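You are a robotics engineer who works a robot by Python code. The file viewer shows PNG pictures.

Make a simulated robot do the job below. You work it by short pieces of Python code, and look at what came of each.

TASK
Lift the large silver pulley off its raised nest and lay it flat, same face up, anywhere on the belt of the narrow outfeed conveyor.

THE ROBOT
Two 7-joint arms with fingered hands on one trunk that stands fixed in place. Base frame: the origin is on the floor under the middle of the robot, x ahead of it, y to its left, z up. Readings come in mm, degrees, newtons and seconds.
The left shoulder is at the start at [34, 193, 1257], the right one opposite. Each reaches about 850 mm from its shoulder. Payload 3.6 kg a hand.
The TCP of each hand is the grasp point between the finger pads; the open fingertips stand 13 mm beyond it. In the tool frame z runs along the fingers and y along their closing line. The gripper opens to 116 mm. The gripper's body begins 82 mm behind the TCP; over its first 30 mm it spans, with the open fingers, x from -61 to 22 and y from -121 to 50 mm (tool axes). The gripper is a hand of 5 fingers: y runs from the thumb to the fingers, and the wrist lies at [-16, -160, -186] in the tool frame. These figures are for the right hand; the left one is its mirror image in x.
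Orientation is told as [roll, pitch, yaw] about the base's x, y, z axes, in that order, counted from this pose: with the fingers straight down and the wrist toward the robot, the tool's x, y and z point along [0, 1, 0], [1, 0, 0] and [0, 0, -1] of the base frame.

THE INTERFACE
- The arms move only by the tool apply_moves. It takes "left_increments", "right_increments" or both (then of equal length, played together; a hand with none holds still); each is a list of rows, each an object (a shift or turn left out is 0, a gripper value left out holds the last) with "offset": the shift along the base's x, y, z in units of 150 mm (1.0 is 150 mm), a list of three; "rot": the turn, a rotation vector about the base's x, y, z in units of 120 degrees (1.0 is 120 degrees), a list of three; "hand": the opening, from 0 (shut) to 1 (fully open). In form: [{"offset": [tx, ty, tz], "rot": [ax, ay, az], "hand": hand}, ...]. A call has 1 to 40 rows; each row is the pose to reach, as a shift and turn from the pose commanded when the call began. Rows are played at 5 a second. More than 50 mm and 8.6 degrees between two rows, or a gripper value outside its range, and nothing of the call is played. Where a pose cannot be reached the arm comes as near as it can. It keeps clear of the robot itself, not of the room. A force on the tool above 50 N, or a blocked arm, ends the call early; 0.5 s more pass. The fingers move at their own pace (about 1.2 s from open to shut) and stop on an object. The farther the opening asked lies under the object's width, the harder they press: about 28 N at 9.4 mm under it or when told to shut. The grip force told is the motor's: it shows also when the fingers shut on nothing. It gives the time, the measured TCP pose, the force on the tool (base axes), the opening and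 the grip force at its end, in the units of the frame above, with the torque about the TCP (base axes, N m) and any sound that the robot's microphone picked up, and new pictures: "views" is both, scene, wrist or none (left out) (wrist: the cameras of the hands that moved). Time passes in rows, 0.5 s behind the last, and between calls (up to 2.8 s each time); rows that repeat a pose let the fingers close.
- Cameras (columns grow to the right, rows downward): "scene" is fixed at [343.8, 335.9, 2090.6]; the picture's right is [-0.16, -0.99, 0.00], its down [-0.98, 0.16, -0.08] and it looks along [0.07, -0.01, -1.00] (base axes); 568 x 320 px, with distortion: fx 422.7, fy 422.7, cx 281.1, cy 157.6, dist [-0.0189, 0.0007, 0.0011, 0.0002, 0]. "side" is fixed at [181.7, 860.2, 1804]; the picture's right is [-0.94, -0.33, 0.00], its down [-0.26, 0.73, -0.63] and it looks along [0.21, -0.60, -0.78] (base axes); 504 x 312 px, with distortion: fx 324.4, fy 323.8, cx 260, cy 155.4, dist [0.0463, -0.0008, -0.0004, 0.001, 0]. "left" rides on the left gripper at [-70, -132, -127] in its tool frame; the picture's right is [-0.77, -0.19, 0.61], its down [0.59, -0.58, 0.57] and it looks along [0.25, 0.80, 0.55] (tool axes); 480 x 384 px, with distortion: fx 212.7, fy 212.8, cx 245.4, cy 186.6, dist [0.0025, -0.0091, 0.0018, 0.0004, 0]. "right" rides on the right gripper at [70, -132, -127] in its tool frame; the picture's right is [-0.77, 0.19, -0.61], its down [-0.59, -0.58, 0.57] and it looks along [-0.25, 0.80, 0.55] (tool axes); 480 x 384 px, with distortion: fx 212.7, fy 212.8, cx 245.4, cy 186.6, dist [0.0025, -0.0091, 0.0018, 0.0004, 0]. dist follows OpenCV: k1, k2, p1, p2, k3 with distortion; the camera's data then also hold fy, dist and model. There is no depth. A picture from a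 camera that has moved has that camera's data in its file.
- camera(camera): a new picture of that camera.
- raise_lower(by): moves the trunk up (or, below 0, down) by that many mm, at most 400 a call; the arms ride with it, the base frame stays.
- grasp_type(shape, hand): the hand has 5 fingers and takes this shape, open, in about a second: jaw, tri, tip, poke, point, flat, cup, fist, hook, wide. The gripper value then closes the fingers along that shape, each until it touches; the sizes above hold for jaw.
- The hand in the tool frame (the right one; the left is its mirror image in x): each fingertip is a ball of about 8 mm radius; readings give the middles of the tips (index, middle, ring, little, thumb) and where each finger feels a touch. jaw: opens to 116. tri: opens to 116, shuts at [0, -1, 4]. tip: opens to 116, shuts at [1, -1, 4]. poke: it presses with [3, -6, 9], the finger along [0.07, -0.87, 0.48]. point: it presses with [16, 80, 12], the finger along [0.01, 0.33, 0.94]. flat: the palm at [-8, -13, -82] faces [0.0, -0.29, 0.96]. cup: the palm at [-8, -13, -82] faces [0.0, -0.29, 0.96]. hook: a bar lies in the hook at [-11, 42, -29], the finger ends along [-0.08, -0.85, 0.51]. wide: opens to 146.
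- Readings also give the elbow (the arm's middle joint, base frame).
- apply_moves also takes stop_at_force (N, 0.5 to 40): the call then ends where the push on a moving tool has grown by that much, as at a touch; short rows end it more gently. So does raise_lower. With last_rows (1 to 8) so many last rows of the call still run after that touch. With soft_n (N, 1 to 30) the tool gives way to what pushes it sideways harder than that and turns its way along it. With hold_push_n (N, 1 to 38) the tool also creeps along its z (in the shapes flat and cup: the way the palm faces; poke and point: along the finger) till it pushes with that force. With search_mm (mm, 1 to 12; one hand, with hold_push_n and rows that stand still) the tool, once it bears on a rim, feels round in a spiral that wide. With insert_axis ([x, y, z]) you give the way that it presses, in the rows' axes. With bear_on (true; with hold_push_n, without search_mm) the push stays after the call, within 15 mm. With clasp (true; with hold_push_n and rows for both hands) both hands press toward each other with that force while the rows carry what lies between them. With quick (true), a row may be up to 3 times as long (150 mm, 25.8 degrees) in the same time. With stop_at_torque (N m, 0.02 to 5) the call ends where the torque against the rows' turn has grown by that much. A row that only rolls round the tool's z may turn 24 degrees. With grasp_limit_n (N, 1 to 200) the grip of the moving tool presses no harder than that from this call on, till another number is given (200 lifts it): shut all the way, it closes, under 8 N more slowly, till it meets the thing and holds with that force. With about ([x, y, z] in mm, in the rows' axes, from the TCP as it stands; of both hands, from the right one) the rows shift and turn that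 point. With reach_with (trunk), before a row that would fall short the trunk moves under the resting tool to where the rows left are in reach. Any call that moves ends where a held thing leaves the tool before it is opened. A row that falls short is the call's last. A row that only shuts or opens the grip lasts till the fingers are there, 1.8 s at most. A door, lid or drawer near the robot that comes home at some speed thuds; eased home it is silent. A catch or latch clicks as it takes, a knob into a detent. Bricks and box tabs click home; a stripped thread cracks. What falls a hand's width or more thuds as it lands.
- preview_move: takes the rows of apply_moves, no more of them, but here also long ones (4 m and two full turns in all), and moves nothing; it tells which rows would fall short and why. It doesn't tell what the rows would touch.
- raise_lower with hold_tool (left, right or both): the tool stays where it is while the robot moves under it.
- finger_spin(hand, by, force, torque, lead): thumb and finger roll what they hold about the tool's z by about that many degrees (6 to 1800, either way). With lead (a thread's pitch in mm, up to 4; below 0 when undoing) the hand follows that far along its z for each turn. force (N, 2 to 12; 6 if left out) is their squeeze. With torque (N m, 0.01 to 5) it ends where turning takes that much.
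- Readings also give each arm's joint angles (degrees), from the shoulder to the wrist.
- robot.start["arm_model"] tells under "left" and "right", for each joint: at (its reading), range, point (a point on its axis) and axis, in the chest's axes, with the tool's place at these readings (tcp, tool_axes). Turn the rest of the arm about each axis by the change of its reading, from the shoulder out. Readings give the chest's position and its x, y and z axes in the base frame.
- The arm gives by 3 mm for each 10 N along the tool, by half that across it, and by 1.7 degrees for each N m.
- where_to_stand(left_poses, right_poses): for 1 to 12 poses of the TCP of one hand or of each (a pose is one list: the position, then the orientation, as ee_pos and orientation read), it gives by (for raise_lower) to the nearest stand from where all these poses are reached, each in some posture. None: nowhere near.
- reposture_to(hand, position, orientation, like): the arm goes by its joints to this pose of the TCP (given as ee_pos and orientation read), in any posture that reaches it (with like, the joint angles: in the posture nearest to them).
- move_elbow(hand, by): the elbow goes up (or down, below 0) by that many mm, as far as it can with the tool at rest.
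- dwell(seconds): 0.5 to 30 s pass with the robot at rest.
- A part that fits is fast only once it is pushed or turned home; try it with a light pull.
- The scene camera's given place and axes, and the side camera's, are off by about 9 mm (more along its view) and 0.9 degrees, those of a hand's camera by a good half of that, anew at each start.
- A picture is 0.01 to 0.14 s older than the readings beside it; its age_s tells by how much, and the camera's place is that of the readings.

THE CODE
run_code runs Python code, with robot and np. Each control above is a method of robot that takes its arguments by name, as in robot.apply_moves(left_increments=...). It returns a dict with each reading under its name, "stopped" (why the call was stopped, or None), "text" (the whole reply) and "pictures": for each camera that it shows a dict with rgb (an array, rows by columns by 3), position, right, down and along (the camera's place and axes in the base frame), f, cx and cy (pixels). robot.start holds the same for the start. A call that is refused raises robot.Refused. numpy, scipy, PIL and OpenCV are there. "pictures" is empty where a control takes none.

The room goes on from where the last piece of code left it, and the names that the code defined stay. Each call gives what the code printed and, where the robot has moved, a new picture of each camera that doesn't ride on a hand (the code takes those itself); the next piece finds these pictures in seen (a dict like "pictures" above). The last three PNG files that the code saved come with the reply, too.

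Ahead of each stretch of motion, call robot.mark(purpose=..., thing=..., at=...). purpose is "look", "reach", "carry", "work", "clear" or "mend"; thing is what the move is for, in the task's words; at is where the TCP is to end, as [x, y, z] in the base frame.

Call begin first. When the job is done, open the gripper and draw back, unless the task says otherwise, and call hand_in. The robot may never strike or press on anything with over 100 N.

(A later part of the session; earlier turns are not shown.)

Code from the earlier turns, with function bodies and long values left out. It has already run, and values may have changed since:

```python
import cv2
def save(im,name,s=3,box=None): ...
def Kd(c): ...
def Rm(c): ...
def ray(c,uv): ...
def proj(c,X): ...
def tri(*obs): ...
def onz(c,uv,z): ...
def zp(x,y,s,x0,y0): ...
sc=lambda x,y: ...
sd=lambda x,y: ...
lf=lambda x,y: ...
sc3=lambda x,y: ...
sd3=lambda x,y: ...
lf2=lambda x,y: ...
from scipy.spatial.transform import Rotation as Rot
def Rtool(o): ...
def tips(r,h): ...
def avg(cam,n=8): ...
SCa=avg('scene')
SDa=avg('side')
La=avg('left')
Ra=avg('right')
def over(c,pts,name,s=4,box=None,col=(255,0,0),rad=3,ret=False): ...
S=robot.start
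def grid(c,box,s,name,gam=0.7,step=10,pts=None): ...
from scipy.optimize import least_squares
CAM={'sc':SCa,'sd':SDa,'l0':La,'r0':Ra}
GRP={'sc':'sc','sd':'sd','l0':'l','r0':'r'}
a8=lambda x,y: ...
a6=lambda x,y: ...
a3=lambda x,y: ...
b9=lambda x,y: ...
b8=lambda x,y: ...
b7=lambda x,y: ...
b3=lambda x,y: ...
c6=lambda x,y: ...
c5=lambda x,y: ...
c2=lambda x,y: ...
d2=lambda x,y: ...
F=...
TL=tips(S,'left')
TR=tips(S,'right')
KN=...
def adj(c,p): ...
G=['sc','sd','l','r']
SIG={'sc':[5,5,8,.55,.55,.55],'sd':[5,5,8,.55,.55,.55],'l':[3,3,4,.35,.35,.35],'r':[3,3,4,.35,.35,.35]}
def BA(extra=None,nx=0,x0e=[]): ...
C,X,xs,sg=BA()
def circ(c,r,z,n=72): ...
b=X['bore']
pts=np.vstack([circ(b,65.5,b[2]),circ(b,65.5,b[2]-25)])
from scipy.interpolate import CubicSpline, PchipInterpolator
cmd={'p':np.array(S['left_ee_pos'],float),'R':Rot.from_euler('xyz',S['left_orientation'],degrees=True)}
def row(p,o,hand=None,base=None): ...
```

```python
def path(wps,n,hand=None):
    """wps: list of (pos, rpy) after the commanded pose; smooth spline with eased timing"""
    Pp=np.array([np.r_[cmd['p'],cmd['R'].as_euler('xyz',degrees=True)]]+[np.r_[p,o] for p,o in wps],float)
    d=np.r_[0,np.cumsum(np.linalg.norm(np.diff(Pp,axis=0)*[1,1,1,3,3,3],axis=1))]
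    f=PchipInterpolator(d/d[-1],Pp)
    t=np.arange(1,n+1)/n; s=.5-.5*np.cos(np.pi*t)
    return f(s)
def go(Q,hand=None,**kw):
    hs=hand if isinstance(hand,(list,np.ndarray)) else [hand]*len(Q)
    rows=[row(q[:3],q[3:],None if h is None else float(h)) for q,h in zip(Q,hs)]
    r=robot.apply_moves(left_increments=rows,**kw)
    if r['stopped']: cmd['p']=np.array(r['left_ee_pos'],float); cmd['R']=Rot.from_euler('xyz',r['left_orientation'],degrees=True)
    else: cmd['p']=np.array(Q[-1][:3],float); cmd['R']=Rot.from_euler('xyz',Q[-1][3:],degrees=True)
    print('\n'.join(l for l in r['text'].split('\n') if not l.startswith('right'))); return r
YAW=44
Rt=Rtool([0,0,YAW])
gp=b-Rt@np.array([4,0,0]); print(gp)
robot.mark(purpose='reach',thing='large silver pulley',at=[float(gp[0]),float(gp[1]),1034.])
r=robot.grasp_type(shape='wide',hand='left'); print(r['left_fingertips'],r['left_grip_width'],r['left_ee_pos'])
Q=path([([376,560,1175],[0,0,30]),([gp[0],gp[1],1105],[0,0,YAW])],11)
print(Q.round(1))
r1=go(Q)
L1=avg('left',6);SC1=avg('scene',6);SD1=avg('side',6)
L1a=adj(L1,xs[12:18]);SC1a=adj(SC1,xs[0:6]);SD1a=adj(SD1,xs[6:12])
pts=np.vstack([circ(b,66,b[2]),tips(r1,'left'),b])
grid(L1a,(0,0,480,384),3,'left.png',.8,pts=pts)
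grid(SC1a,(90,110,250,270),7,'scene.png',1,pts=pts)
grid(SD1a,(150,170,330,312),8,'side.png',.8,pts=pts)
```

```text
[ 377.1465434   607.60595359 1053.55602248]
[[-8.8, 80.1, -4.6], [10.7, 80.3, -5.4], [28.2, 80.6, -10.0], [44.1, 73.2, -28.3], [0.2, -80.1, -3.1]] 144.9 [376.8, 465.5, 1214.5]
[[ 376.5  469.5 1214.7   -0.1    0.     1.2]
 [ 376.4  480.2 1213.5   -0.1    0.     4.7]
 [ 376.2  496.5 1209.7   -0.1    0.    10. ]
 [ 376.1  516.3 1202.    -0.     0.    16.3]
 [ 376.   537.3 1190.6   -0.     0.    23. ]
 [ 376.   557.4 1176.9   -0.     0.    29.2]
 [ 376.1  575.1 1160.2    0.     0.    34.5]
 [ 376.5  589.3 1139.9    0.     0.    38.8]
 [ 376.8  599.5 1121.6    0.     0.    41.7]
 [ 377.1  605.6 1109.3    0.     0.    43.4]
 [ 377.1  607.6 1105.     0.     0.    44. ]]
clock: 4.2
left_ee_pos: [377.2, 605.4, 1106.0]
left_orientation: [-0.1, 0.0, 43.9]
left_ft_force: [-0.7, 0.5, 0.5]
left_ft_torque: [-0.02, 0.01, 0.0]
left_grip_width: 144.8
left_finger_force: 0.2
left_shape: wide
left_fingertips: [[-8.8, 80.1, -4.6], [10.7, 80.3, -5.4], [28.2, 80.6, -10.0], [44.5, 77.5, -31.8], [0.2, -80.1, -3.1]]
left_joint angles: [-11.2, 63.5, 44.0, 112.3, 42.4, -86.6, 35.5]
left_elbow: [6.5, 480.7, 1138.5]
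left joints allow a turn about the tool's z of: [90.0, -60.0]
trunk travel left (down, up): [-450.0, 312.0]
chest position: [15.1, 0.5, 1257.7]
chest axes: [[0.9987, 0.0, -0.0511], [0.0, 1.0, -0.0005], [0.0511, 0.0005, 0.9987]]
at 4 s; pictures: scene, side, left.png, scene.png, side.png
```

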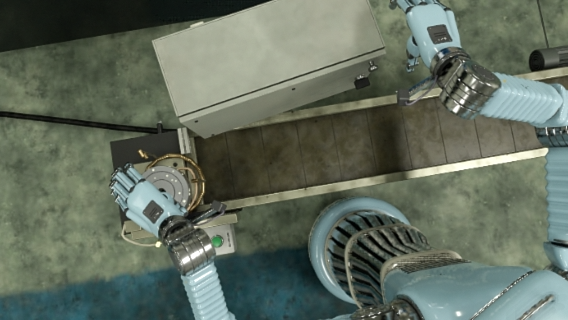

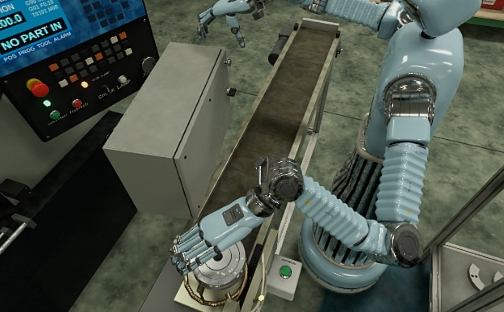

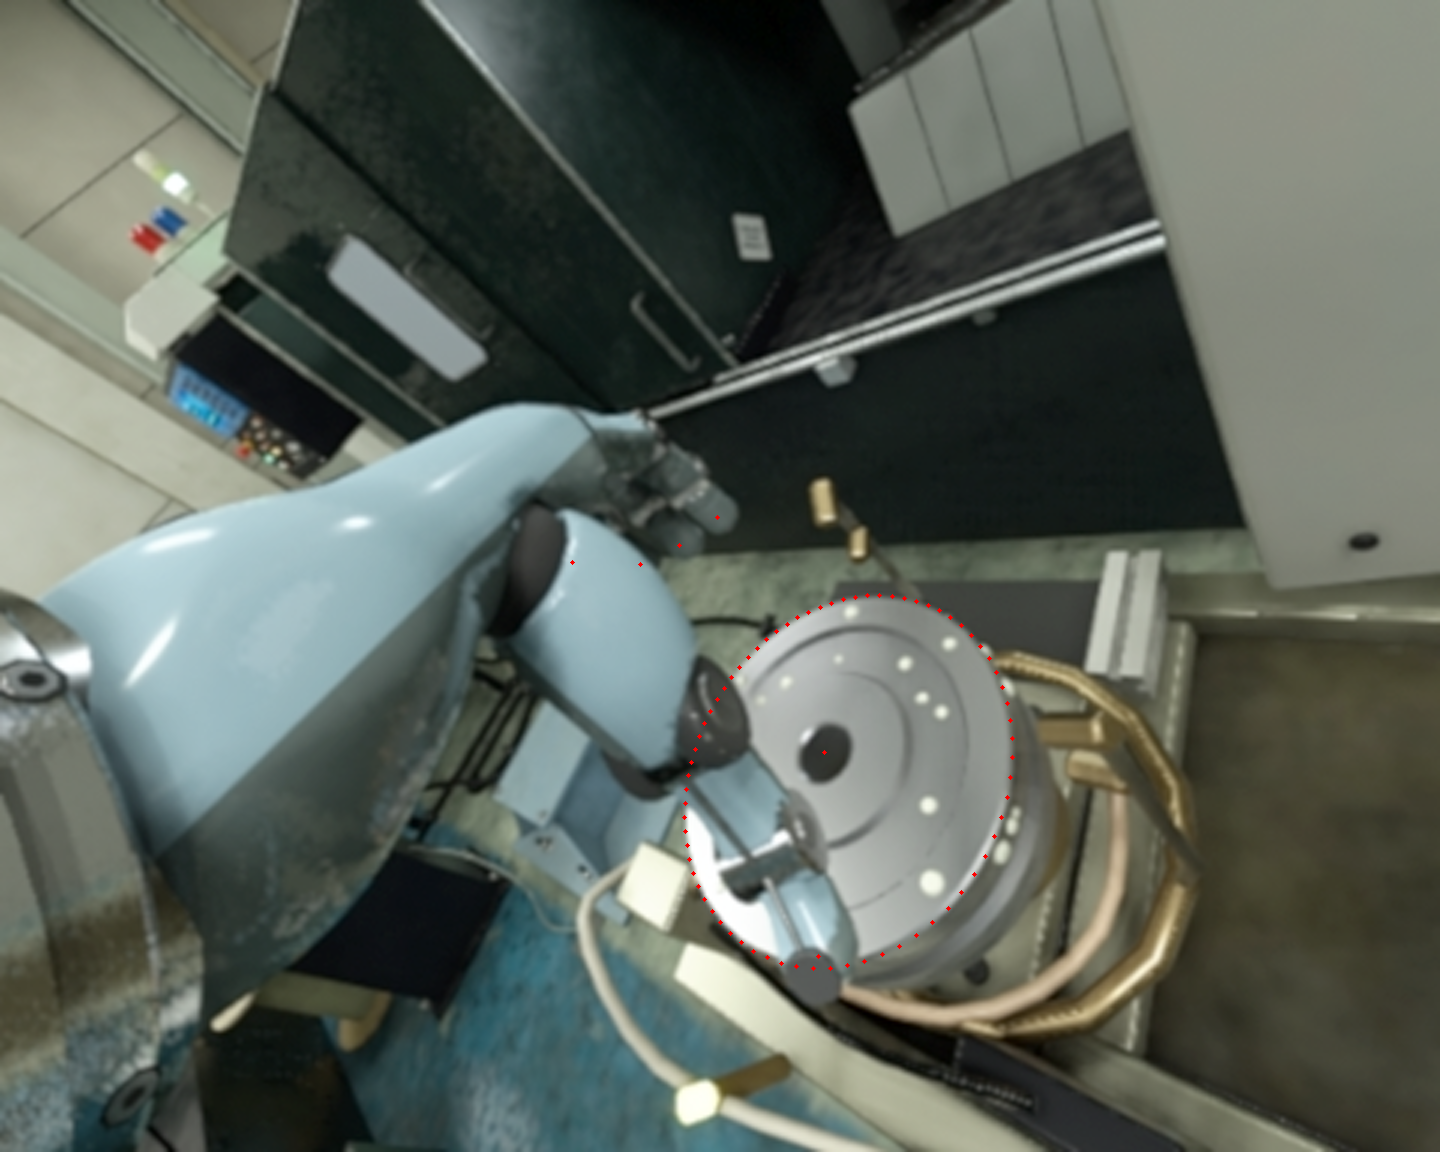

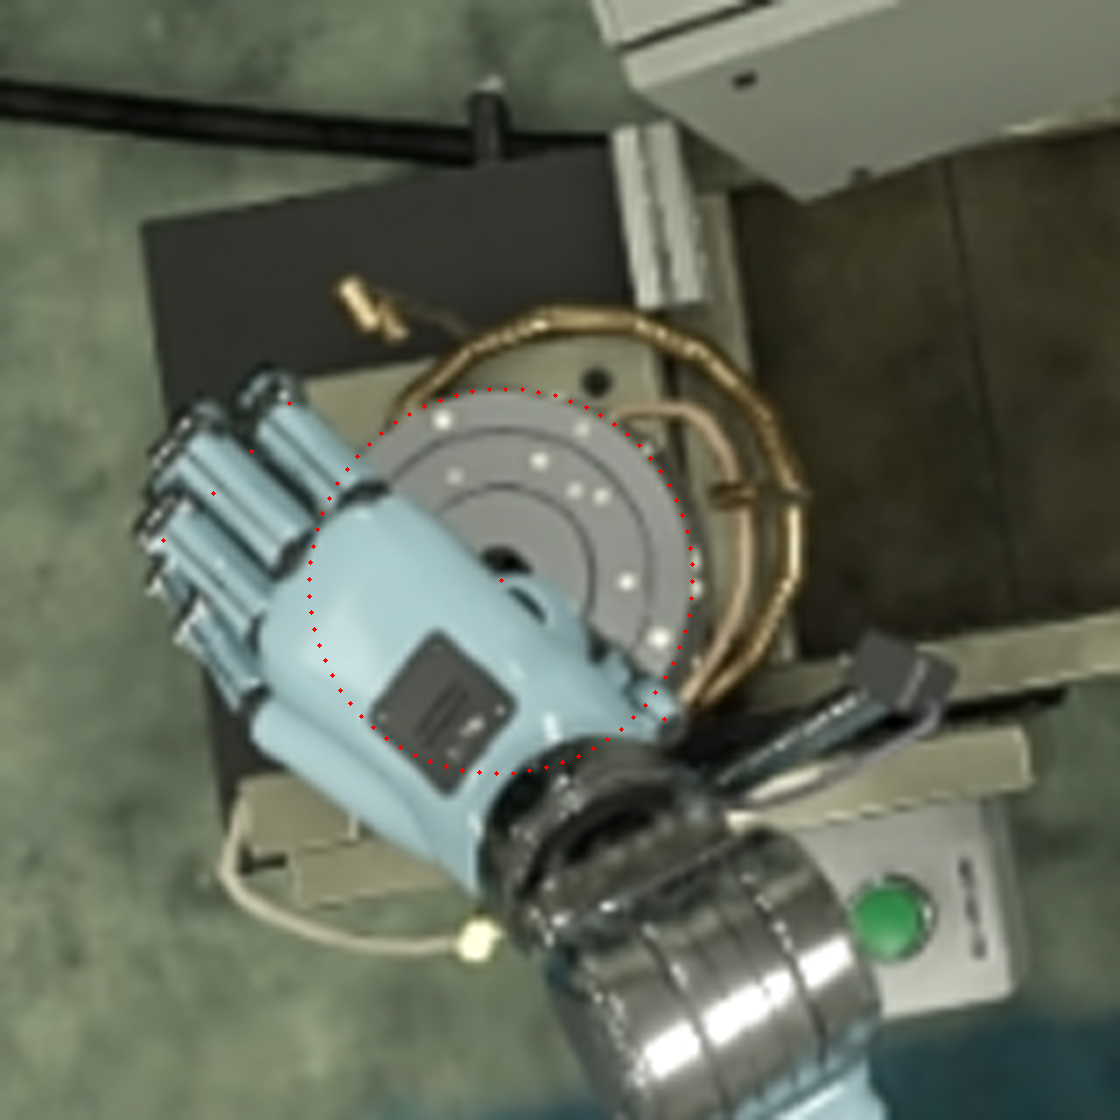

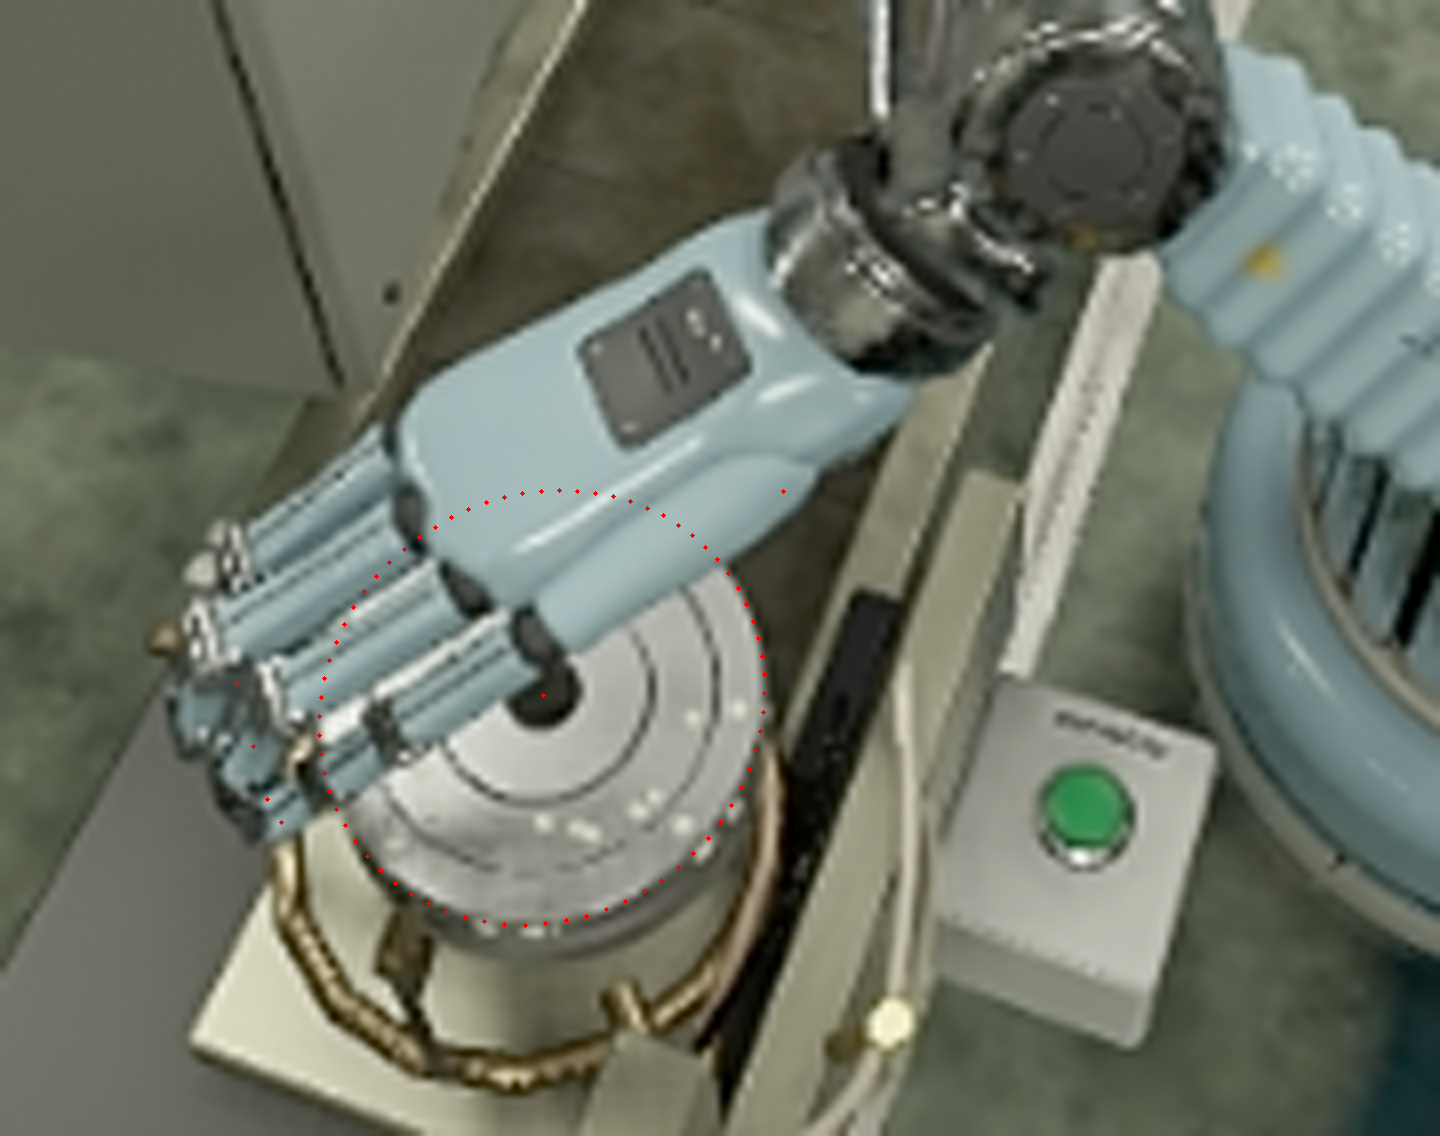

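```python
CAM['l1']=L1;GRP['l1']='l'
e3=lambda x,y:('l1',zp(x,y,3,0,0)); a7=lambda x,y:('sc',zp(x,y,7,90,110))
F['bore'].append(e3(825,753));F['nzA1'].append(e3(822,501));F['nzA2'].append(e3(858,543));F['scr2'].append(e3(1363,541));F['light'].append(e3(698,1102))
F['cabbot'].append(e3(1274,589));F['prof1'].append(e3(1118,553));F['prof2'].append(e3(1149,552))
F['btn'][0]=a7(888,918)
F['nzC1']=[b9(688,168),e3(1072,731)]
F['nzB1'].append(b9(450,795))
C,X,xs,sg=BA()
print('cam pos expected',np.array(r1['left_ee_pos'])+Rtool(r1['left_orientation'])@[-70,-132,-127],L1['position'])
print(proj(C['sd'],X['nzB1']),b9(450,795))
b=X['bore']
for n in ['nzA1','nzA2','nzB1','nzC1']: print(n,(Rt.T@(X[n]-[gp[0],gp[1],1030])).round(1))
```

```text
[[ 0.41  3.33 10.98  0.35 -0.73 -0.13]
 [ 0.54 -1.01 -8.97  0.08 -0.03  0.26]
 [-3.87 -1.34 -3.88  0.24 -0.02 -0.47]
 [ 1.18 -0.56  3.84  0.01 -0.18 -0.36]] 24.31467641710386
bore [ 374.6  611.7 1052.1] [0.8 1.1 2. ] [0.1, 0.3, 0.3, 0.3]
nzA1 [ 474.3  639.6 1075.4] [1.1 1.2 1.8] [0.2, 0.1, 0.2, 0.1]
nzA2 [ 471.9  637.9 1046.6] [1.2 1.3 2.1] [1.6, 0.5, 0.3, 0.3]
nzB1 [ 376.9  696.4 1074.8] [0.9 1.3 2. ] [0.2, 0.0, 0.2]
btn [220.1 525.6 875.8] [1.2 1.2 4.3] [0.0, 0.0]
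scr1 [ 501.4  474.7 1220.2] [1.4 1.2 2.4] [0.0, 0.0]
scr2 [502.  474.7 992.1] [1.5 0.8 2.5] [0.2, 0.3, 0.1, 0.1]
scr3 [ 536.4  266.9 1213.9] [1.5 1.1 1.7] [0.2, 0.1, 0.1]
cab1 [ 671.6  533.  1248.9] [1.9 1.4 2.5] [0.1, 0.1]
cabbot [499.3 501.3 966. ] [1.8 0.9 3.1] [0.1, 0.3, 0.1]
cabR [ 572.2   71.4 1244.9] [2.3 1.4 2.9] [0.2, 0.1]
knob [ 551.7   95.2 1217.5] [1.7 1.2 2.4] [0.2, 0.2, 0.0]
prof1 [543.5 570.8 930. ] [1.6 1.2 2.7] [0.3, 0.0, 0.2, 0.2]
prof2 [542.  555.7 932.4] [1.6 1.1 2.8] [0.5, 0.3, 0.3, 0.3]
light [ 250.   651.7 1003.8] [0.8 1.2 2.1] [0.5, 0.2, 0.1]
plate [466.8 710.  926.6] [1.5 1.6 3.9] [0.2, 0.2]
belt1 [410.8 339.2 895.1] [1.5 1.  3.7] [0.2, 0.2, 0.2]
belt2 [506.3 193.7 896. ] [2.1 1.6 4. ] [0.1, 0.1]
rail1 [319.8 363.9 912.8] [1.1 0.8 3.8] [0.1, 0.1, 0.0]
rail2 [541.9 255.5 910.3] [2.2 1.3 3.9] [0.3, 0.2]
rail3 [323.6 257.2 916. ] [1.4 1.5 4.2] [0.0, 0.1]
bar [290.1 452.4 951.3] [0.8 0.8 3.3] [0.3, 0.6, 0.2]
estop [1035.   364.5 1182.5] [4.1 1.9 2.7] [0.2, 0.1]
glamp [1064.5  353.5 1111.6] [4.5 2.  3.1] [0.2, 0.2]
ylamp [1017.7  237.6 1110.7] [4.3 2.  3. ] [0.0, 0.0]
key1 [1039.3  288.1 1206. ] [4.2 1.8 2.5] [0.2, 0.2, 0.1]
key2 [ 948.9   66.8 1208.4] [4.2 2.1 2.6] [0.3, 0.2]
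key3 [ 950.8   65.4 1148. ] [4.4 2.3 3. ] [0.4, 0.3]
nzC1 [ 388.1  522.9 1076.3] [1.1 0.9 2.3] [0.3, 0.1]
[('sd', [0.7, -0.8]), ('sd', [0.4, -0.3]), ('sd', [1.5, 0.7]), ('l0', [-0.5, 0.9]), ('l0', [0.0, 0.2]), ('l0', [-3.8, -2.5]), ('sc', [-0.5, -0.3]), ('r0', [-0.3, 0.0]), ('r0', [-0.2, 0.6]), ('r0', [2.4, -0.6])]
cam pos expected [ 330.47161015  463.59217266 1233.12197955] [ 329.6  463.5 1233. ]
[[199.40567538 287.90960643]] ('sd', (199.55555555555554, 287.8888888888889))
nzA1 [-44.5  92.1 -45.4]
nzA2 [-44.   89.2 -16.6]
nzB1 [ 64.   61.5 -44.8]
nzC1 [-68.6 -51.  -46.3]
at 4 s; pictures: none, as the robot has not moved
```

```python
L1a=C['l1'];SC1a=adj(SC1,xs[0:6]);SD1a=adj(SD1,xs[6:12])
p1=np.array(r1['left_ee_pos']);R1=Rtool(r1['left_orientation'])
tt=lambda Xw:(R1.T@(np.array(Xw)-p1)).round(1)
def onx(c,uv,x):
    o,v=ray(c,uv); o=R1.T@(o-p1); v=R1.T@v; return (o+v*(x-o[0])/v[0]).round(1)
s8=lambda x,y:zp(x,y,8,150,170)
for n,u,v in [('lMCP',(248,705),(535,640)),('lPIP',(190,625),(385,730)),('lDIP',(165,585),(310,785)),('rMCP',(262,630),(465,588)),('rPIP',(160,515),(272,688))]:
    Xw,e=tri((SC1a,a7(*u)[1]),(SD1a,s8(*v))); print(n,tt(Xw),e)
for n,u in [('thumb end',(812,978)),('IP',(775,850)),('MCP',(690,735))]: print(n,[onx(L1a,e3(*u)[1],x) for x in (-5,0,5)])
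for n,u in [('idx tip',(717,517)),('DIP',(685,490)),('PIP',(645,440))]: print(n,[onx(L1a,e3(*u)[1],x) for x in (-9,-12)])
grid(L1a,(170,120,330,350),6,'left.png',.7,pts=tips(r1,'left'))
grid(SC1a,(100,150,210,230),12,'scene.png',.8,pts=tips(r1,'left'))
```

```text
lMCP [ 54.4   7.5 -95.5] [1.0, 1.0]
lPIP [ 51.2  45.3 -70.8] [1.7, 1.7]
lDIP [ 50.   65.5 -53.5] [3.1, 3.1]
rMCP [ 34.5  18.4 -94.9] [0.5, 0.5]
rPIP [ 30.1  69.6 -75.1] [0.5, 0.5]
thumb end [array([ -5. , -88.9, -18. ]), array([  0. , -85.4,  -9. ]), array([  5. , -81.8,   0. ])]
IP [array([ -5. , -64.9, -19.5]), array([  0. , -59.4, -10.6]), array([  5. , -53.9,  -1.7])]
MCP [array([ -5. , -46.6, -42.7]), array([  0. , -39.6, -35.7]), array([  5. , -32.7, -28.6])]
idx tip [array([-9. , 79.3, -5.2]), array([-12. ,  68.5, -11.7])]
DIP [array([ -9. ,  76.2, -25.1]), array([-12. ,  65.6, -30.5])]
PIP [array([ -9. ,  89.1, -45.4]), array([-12. ,  77.8, -49.8])]
at 4 s; pictures: left.png, scene.png
```

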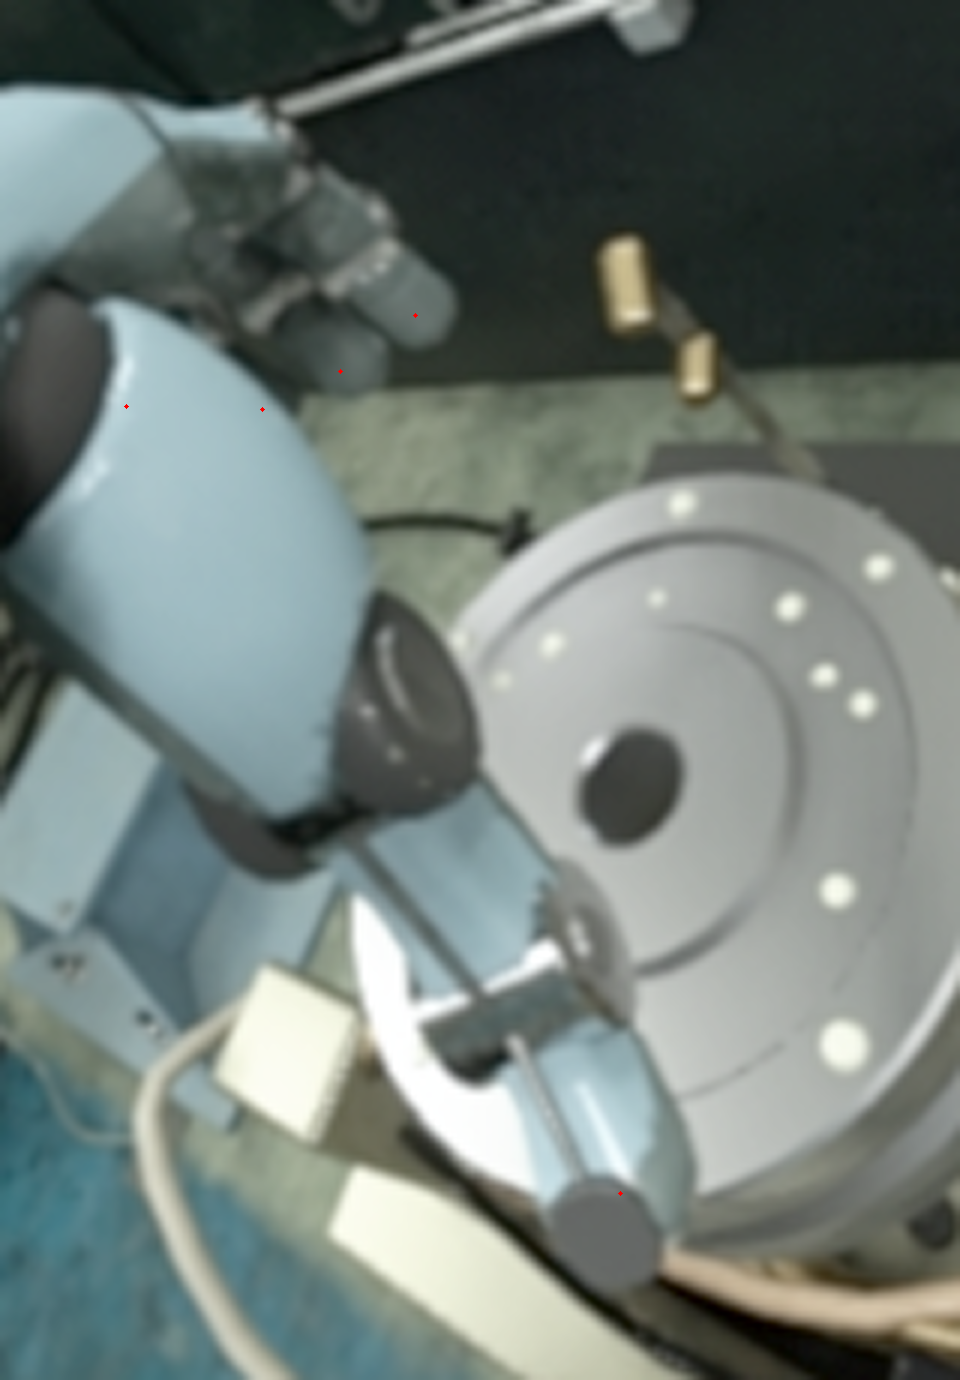

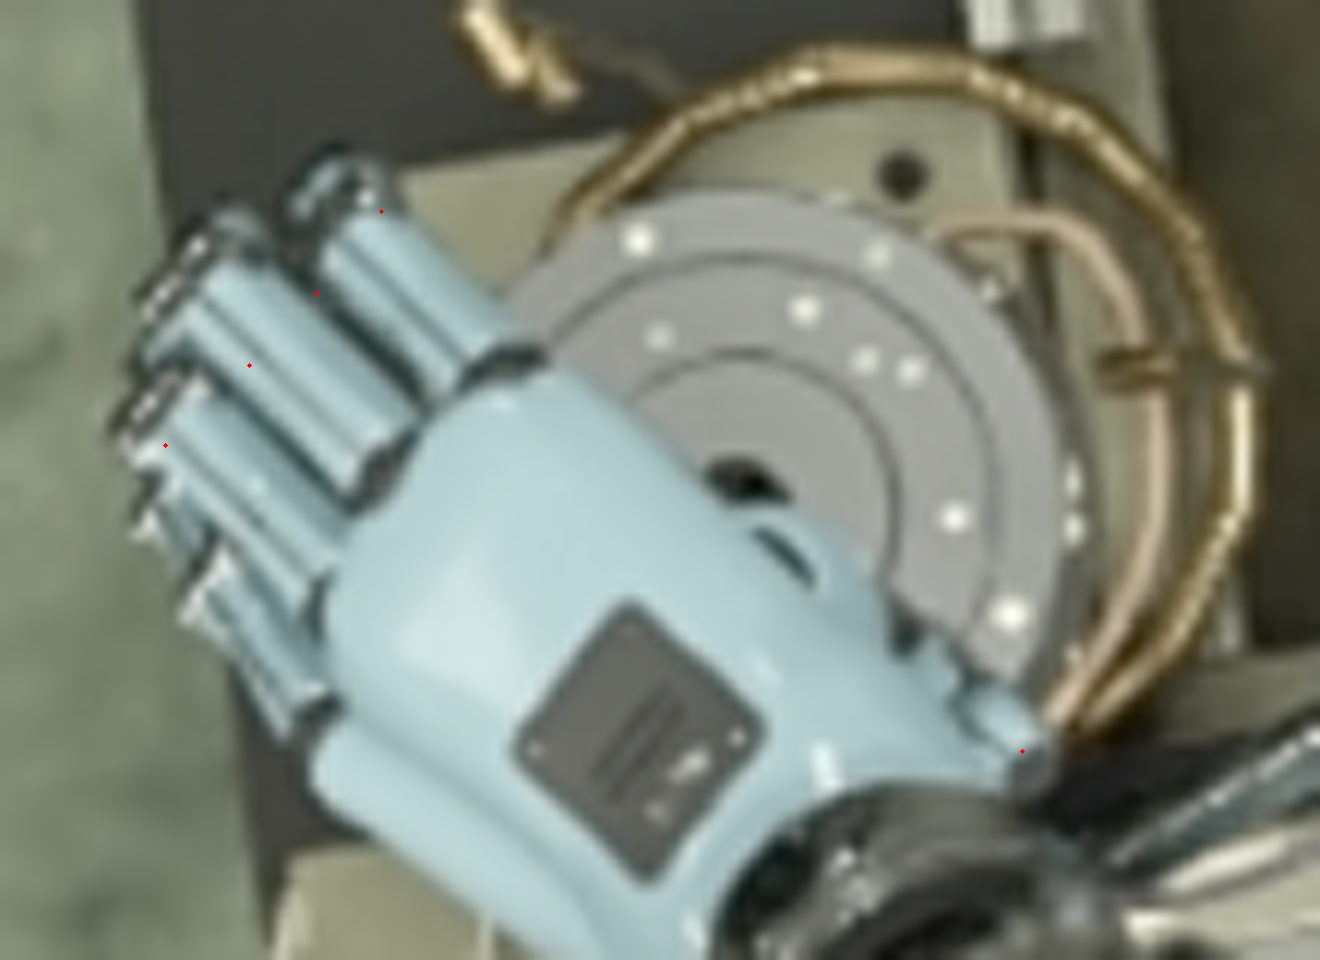

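```python
w6=lambda x,y:zp(x,y,6,170,120); s12=lambda x,y:zp(x,y,12,100,150)
for n,u,v in [('MCP disc',(415,695),(905,635)),('IP disc',(585,935),(975,683)),('nail',(607,1235),(1030,770)),('CMC disc',(55,400),(785,555))]:
    Xw,e=tri((L1a,w6(*u)),(SC1a,s12(*v))); print(n,tt(Xw),e)
# jaw shape at the start: right hand, side camera + right wrist camera
pr=np.array(S['right_ee_pos']);Rr=Rtool(S['right_orientation'])
for n,u,v in [('MCP',(450,212),(1478,492)),('IP',(497,272),(1420,572)),('CMC',(425,103),(1605,385))]:
    Xw,e=tri((C['sd'],b7(*u)[1]),(C['r0'],d2(*v)[1])); print('jaw',n,(Rr.T@(Xw-pr)).round(1),e)
grid(C['r0'],(190,150,360,340),6,'left.png',.7,pts=tips(S,'right'))
grid(C['sd'],(190,0,280,60),16,'side.png',.8,pts=tips(S,'right'))
```

```text
MCP disc [-15.8 -55.6 -52.4] [3.5, 3.5]
IP disc [-10.4 -66.1 -20.6] [3.1, 3.1]
nail [  1.7 -83.8  -5.4] [0.1, 0.1]
CMC disc [-16.5 -39.9 -92.5] [1.8, 1.8]
jaw MCP [ 15.3 -48.9 -46.2] [1.3, 1.3]
jaw IP [ 16.6 -68.2 -25.2] [0.7, 0.7]
jaw CMC [ 13.9 -39.5 -91. ] [0.9, 0.9]
at 4 s; pictures: left.png, side.png
```

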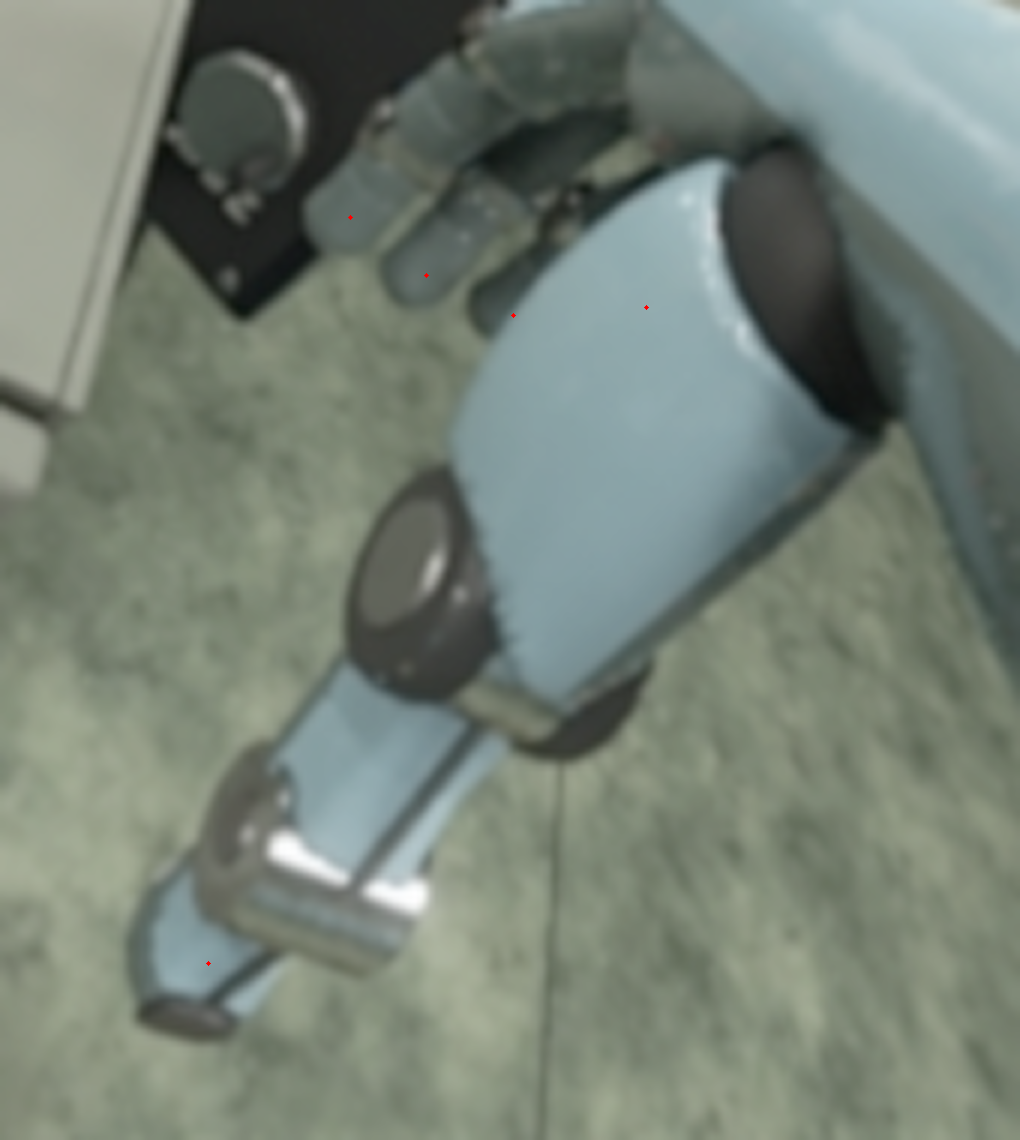

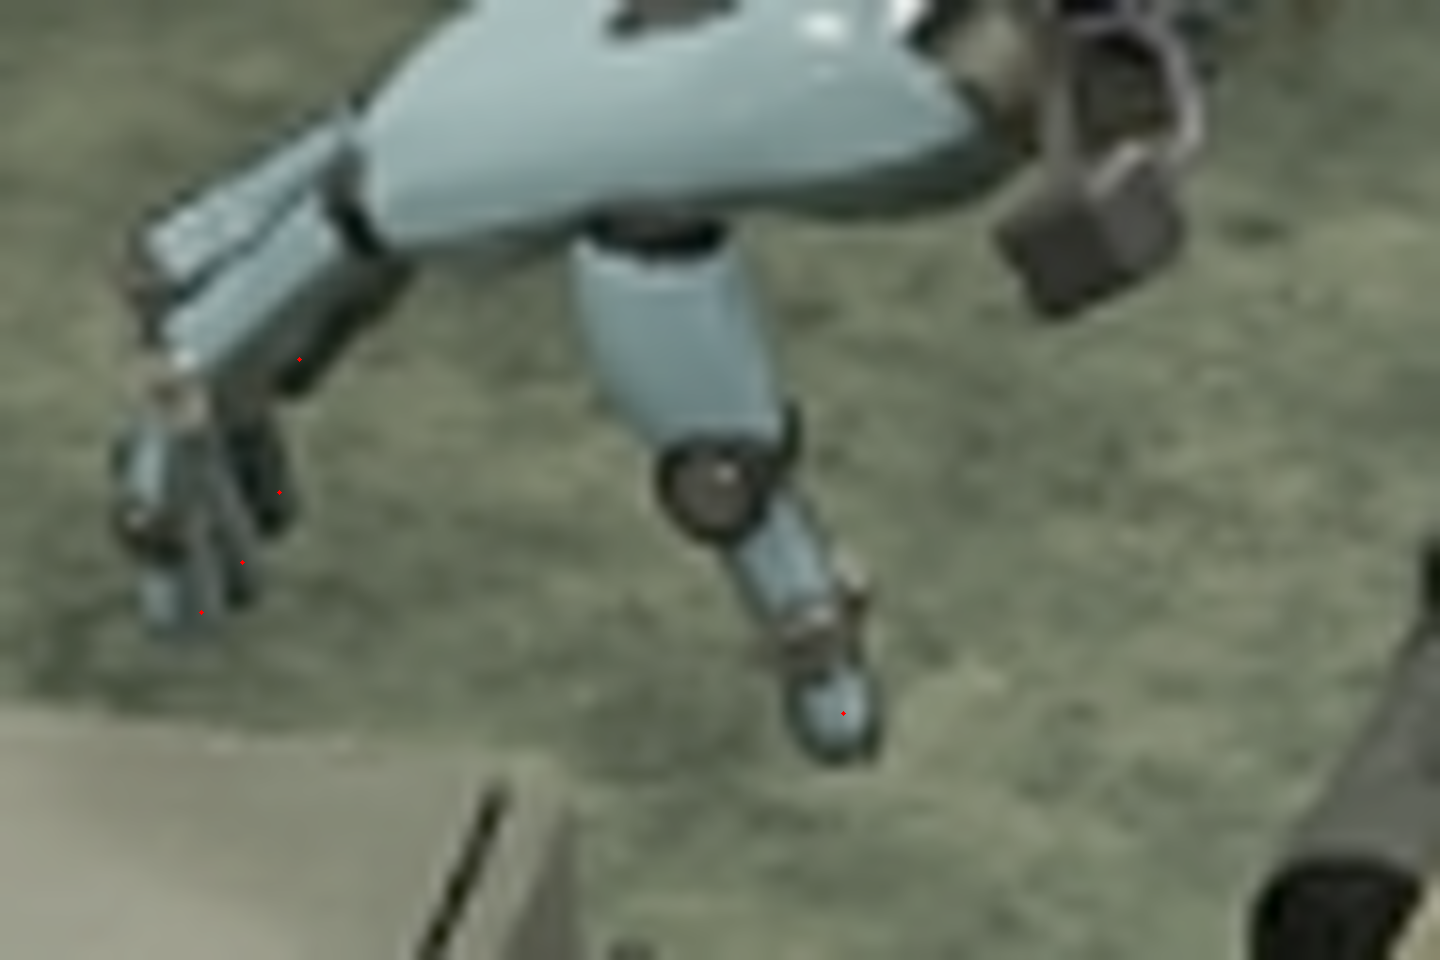

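```python
from scipy.ndimage import map_coordinates, gaussian_filter1d
def edges(c,ang,r=66,z=None,cen=None,w=3.5):
    z=b[2] if z is None else z; cen=b if cen is None else cen
    g=c['rgb'].astype(float).mean(2); out=[]
    for a in np.radians(ang):
        f=lambda a,rr:proj(c,[cen[0]+rr*np.cos(a),cen[1]+rr*np.sin(a),z])[0]
        u=f(a,r); t=f(a+.01,r)-f(a-.01,r); n=np.array([t[1],-t[0]])/np.linalg.norm(t)
        if n@(f(a,r+1)-u)<0:n=-n
        s=np.arange(-w,w+.01,.1); U=u+s[:,None]*n
        v=map_coordinates(g,[U[:,1],U[:,0]],order=3,mode='nearest'); d=-np.gradient(gaussian_filter1d(v,3),s)
        i=d.argmax()
        if d[i]>14 and 3<i<len(s)-4: out.append(U[i])
    return np.array(out)
E={'l1':edges(C['l1'],np.r_[np.arange(-5,70,4),np.arange(135,190,4)]),'l0':edges(C['l0'],np.arange(40,150,4)),
   'sd':edges(C['sd'],np.r_[np.arange(-150,-35,5),np.arange(10,30,5)],w=2.5),'sc':edges(C['sc'],np.r_[np.arange(-5,25,5),np.arange(65,150,5)],w=2.5)}
E['sc']=np.vstack([E['sc'],edges(SC1a,np.arange(-100,0,5),w=2.5)])
def onz_f(c,U,z):
    K,d=Kd(c); p=cv2.undistortPoints(U[:,None].astype(float),K,d)[:,0]; V=np.c_[p,np.ones(len(p))]@Rm(c); o=c['position']
    return o+V*((z-o[2])/V[:,2])[:,None]
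def extra(Cc,e,Xd):
    r=[]
    for k,U in E.items():
        W=onz_f(Cc[k],U,e[2]); r.append((np.linalg.norm(W[:,:2]-e[:2],axis=1)-e[3])/{'l1':1.,'l0':1.3,'sd':2,'sc':2}[k])
    r.append((e[:2]-Xd['bore'][:2])/.3)
    return np.concatenate(r)
import io,contextlib
with contextlib.redirect_stdout(io.StringIO()): C,X,xs,sg=BA(extra,4,[*b,66])
print(xs[-4:].round(1),sg[-4:].round(1),X['bore'].round(1),X['belt1'].round(1))
for k,U in E.items():
    W=onz_f(C[k],U,xs[-2]); print(k,len(U),(np.linalg.norm(W[:,:2]-xs[-4:-2],axis=1)).round(1))
```

```text
[ 374.6  611.7 1052.5   65.9] [0.7 0.9 1.7 0.4] [ 374.6  611.8 1052. ] [410.9 339.1 894.7]
l1 33 [65.4 65.7 65.8 65.6 65.6 65.7 65.8 65.6 66.  65.8 65.8 66.1 65.9 66.5
 66.5 65.7 65.5 66.1 65.5 65.7 65.9 65.8 66.7 66.1 66.  65.9 65.7 65.9
 65.8 65.7 65.7 65.3 65.5]
l0 27 [65.8 65.8 66.1 66.3 66.3 66.3 66.1 65.3 66.1 66.8 65.6 65.2 66.1 65.2
 66.7 65.5 65.5 65.7 65.9 65.9 65.6 65.5 65.7 65.6 65.5 65.6 69.1]
sd 27 [65.6 66.  65.7 65.5 65.7 65.6 65.8 65.8 66.  66.  65.7 65.7 65.9 66.2
 66.5 66.4 66.4 66.4 66.4 66.4 66.2 66.7 65.9 66.5 66.3 66.3 66.6]
sc 43 [65.4 65.9 65.4 66.1 65.6 69.5 66.1 65.3 66.5 66.3 66.3 66.2 65.7 65.7
 66.  65.9 65.9 66.4 70.7 66.2 65.4 65.9 65.9 69.3 69.3 69.5 65.9 65.7
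 65.7 65.2 65.7 64.5 64.8 65.5 64.8 65.  70.6 64.3 68.1 63.8 65.2 65.2
 65.4]
at 4 s; pictures: none, as the robot has not moved
```

```python
b=np.array([374.6,611.7,1052.3])
O=[0,4,38]; Rg=Rtool(O)
cT=np.array([4.5,4.3,-6.8])
gp=b-Rg@cT; print(gp)
mid=b-Rg@np.array([4.5,1.,-6.8])+[0,0,16]
robot.mark(purpose='reach',thing='large silver pulley',at=gp.round(1).tolist())
dl=np.array([0,1.,-.5])
Q=path([(mid+dl,[0,3.6,38.5]),(gp+dl,O)],9)
r2=go(Q)
def rel(r,Xw): return (Rtool(r['left_orientation']).T@(np.array(Xw)-r['left_ee_pos'])).round(1)
print('pulley top centre in tool',rel(r2,b))
L2=avg('left',6);SD2=avg('side',6)
L2a=adj(L2,xs[12:18]);SD2a=adj(SD2,xs[6:12])
pts=np.vstack([circ(b,66,b[2]),tips(r2,'left'),b])
grid(L2a,(150,100,400,350),5,'left.png',.8,pts=pts)
grid(SD2a,(160,200,290,312),10,'side.png',.8,pts=pts)
```

```text
[ 373.61649629  605.22102072 1045.8165173 ]
clock: 6.4
left_ee_pos: [372.6, 605.5, 1044.6]
left_orientation: [0.5, 4.0, 38.0]
left_ft_force: [-0.7, -0.1, 0.2]
left_ft_torque: [-0.02, 0.02, 0.03]
left_grip_width: 144.9
left_finger_force: 0.0
left_shape: wide
left_fingertips: [[-8.8, 80.1, -4.6], [10.7, 80.3, -5.4], [28.2, 80.6, -10.0], [44.5, 77.5, -31.8], [0.2, -80.1, -3.1]]
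left_touch: [-, -, -, -, [-0.7, -64.0, -5.6]]
left_joint angles: [-13.4, 59.0, 40.8, 108.4, 44.5, -79.6, 27.4]
left_elbow: [-4.0, 469.4, 1114.5]
left joints allow a turn about the tool's z of: [80.0, -50.0]
trunk travel left (down, up): [-450.0, 312.0]
chest position: [14.9, 0.4, 1257.7]
chest axes: [[0.9987, 0.0, -0.051], [0.0, 1.0, -0.0004], [0.051, 0.0004, 0.9987]]
pulley top centre in tool [ 3.7  4.8 -8. ]
at 6 s; pictures: scene, side, left.png, side.png
```

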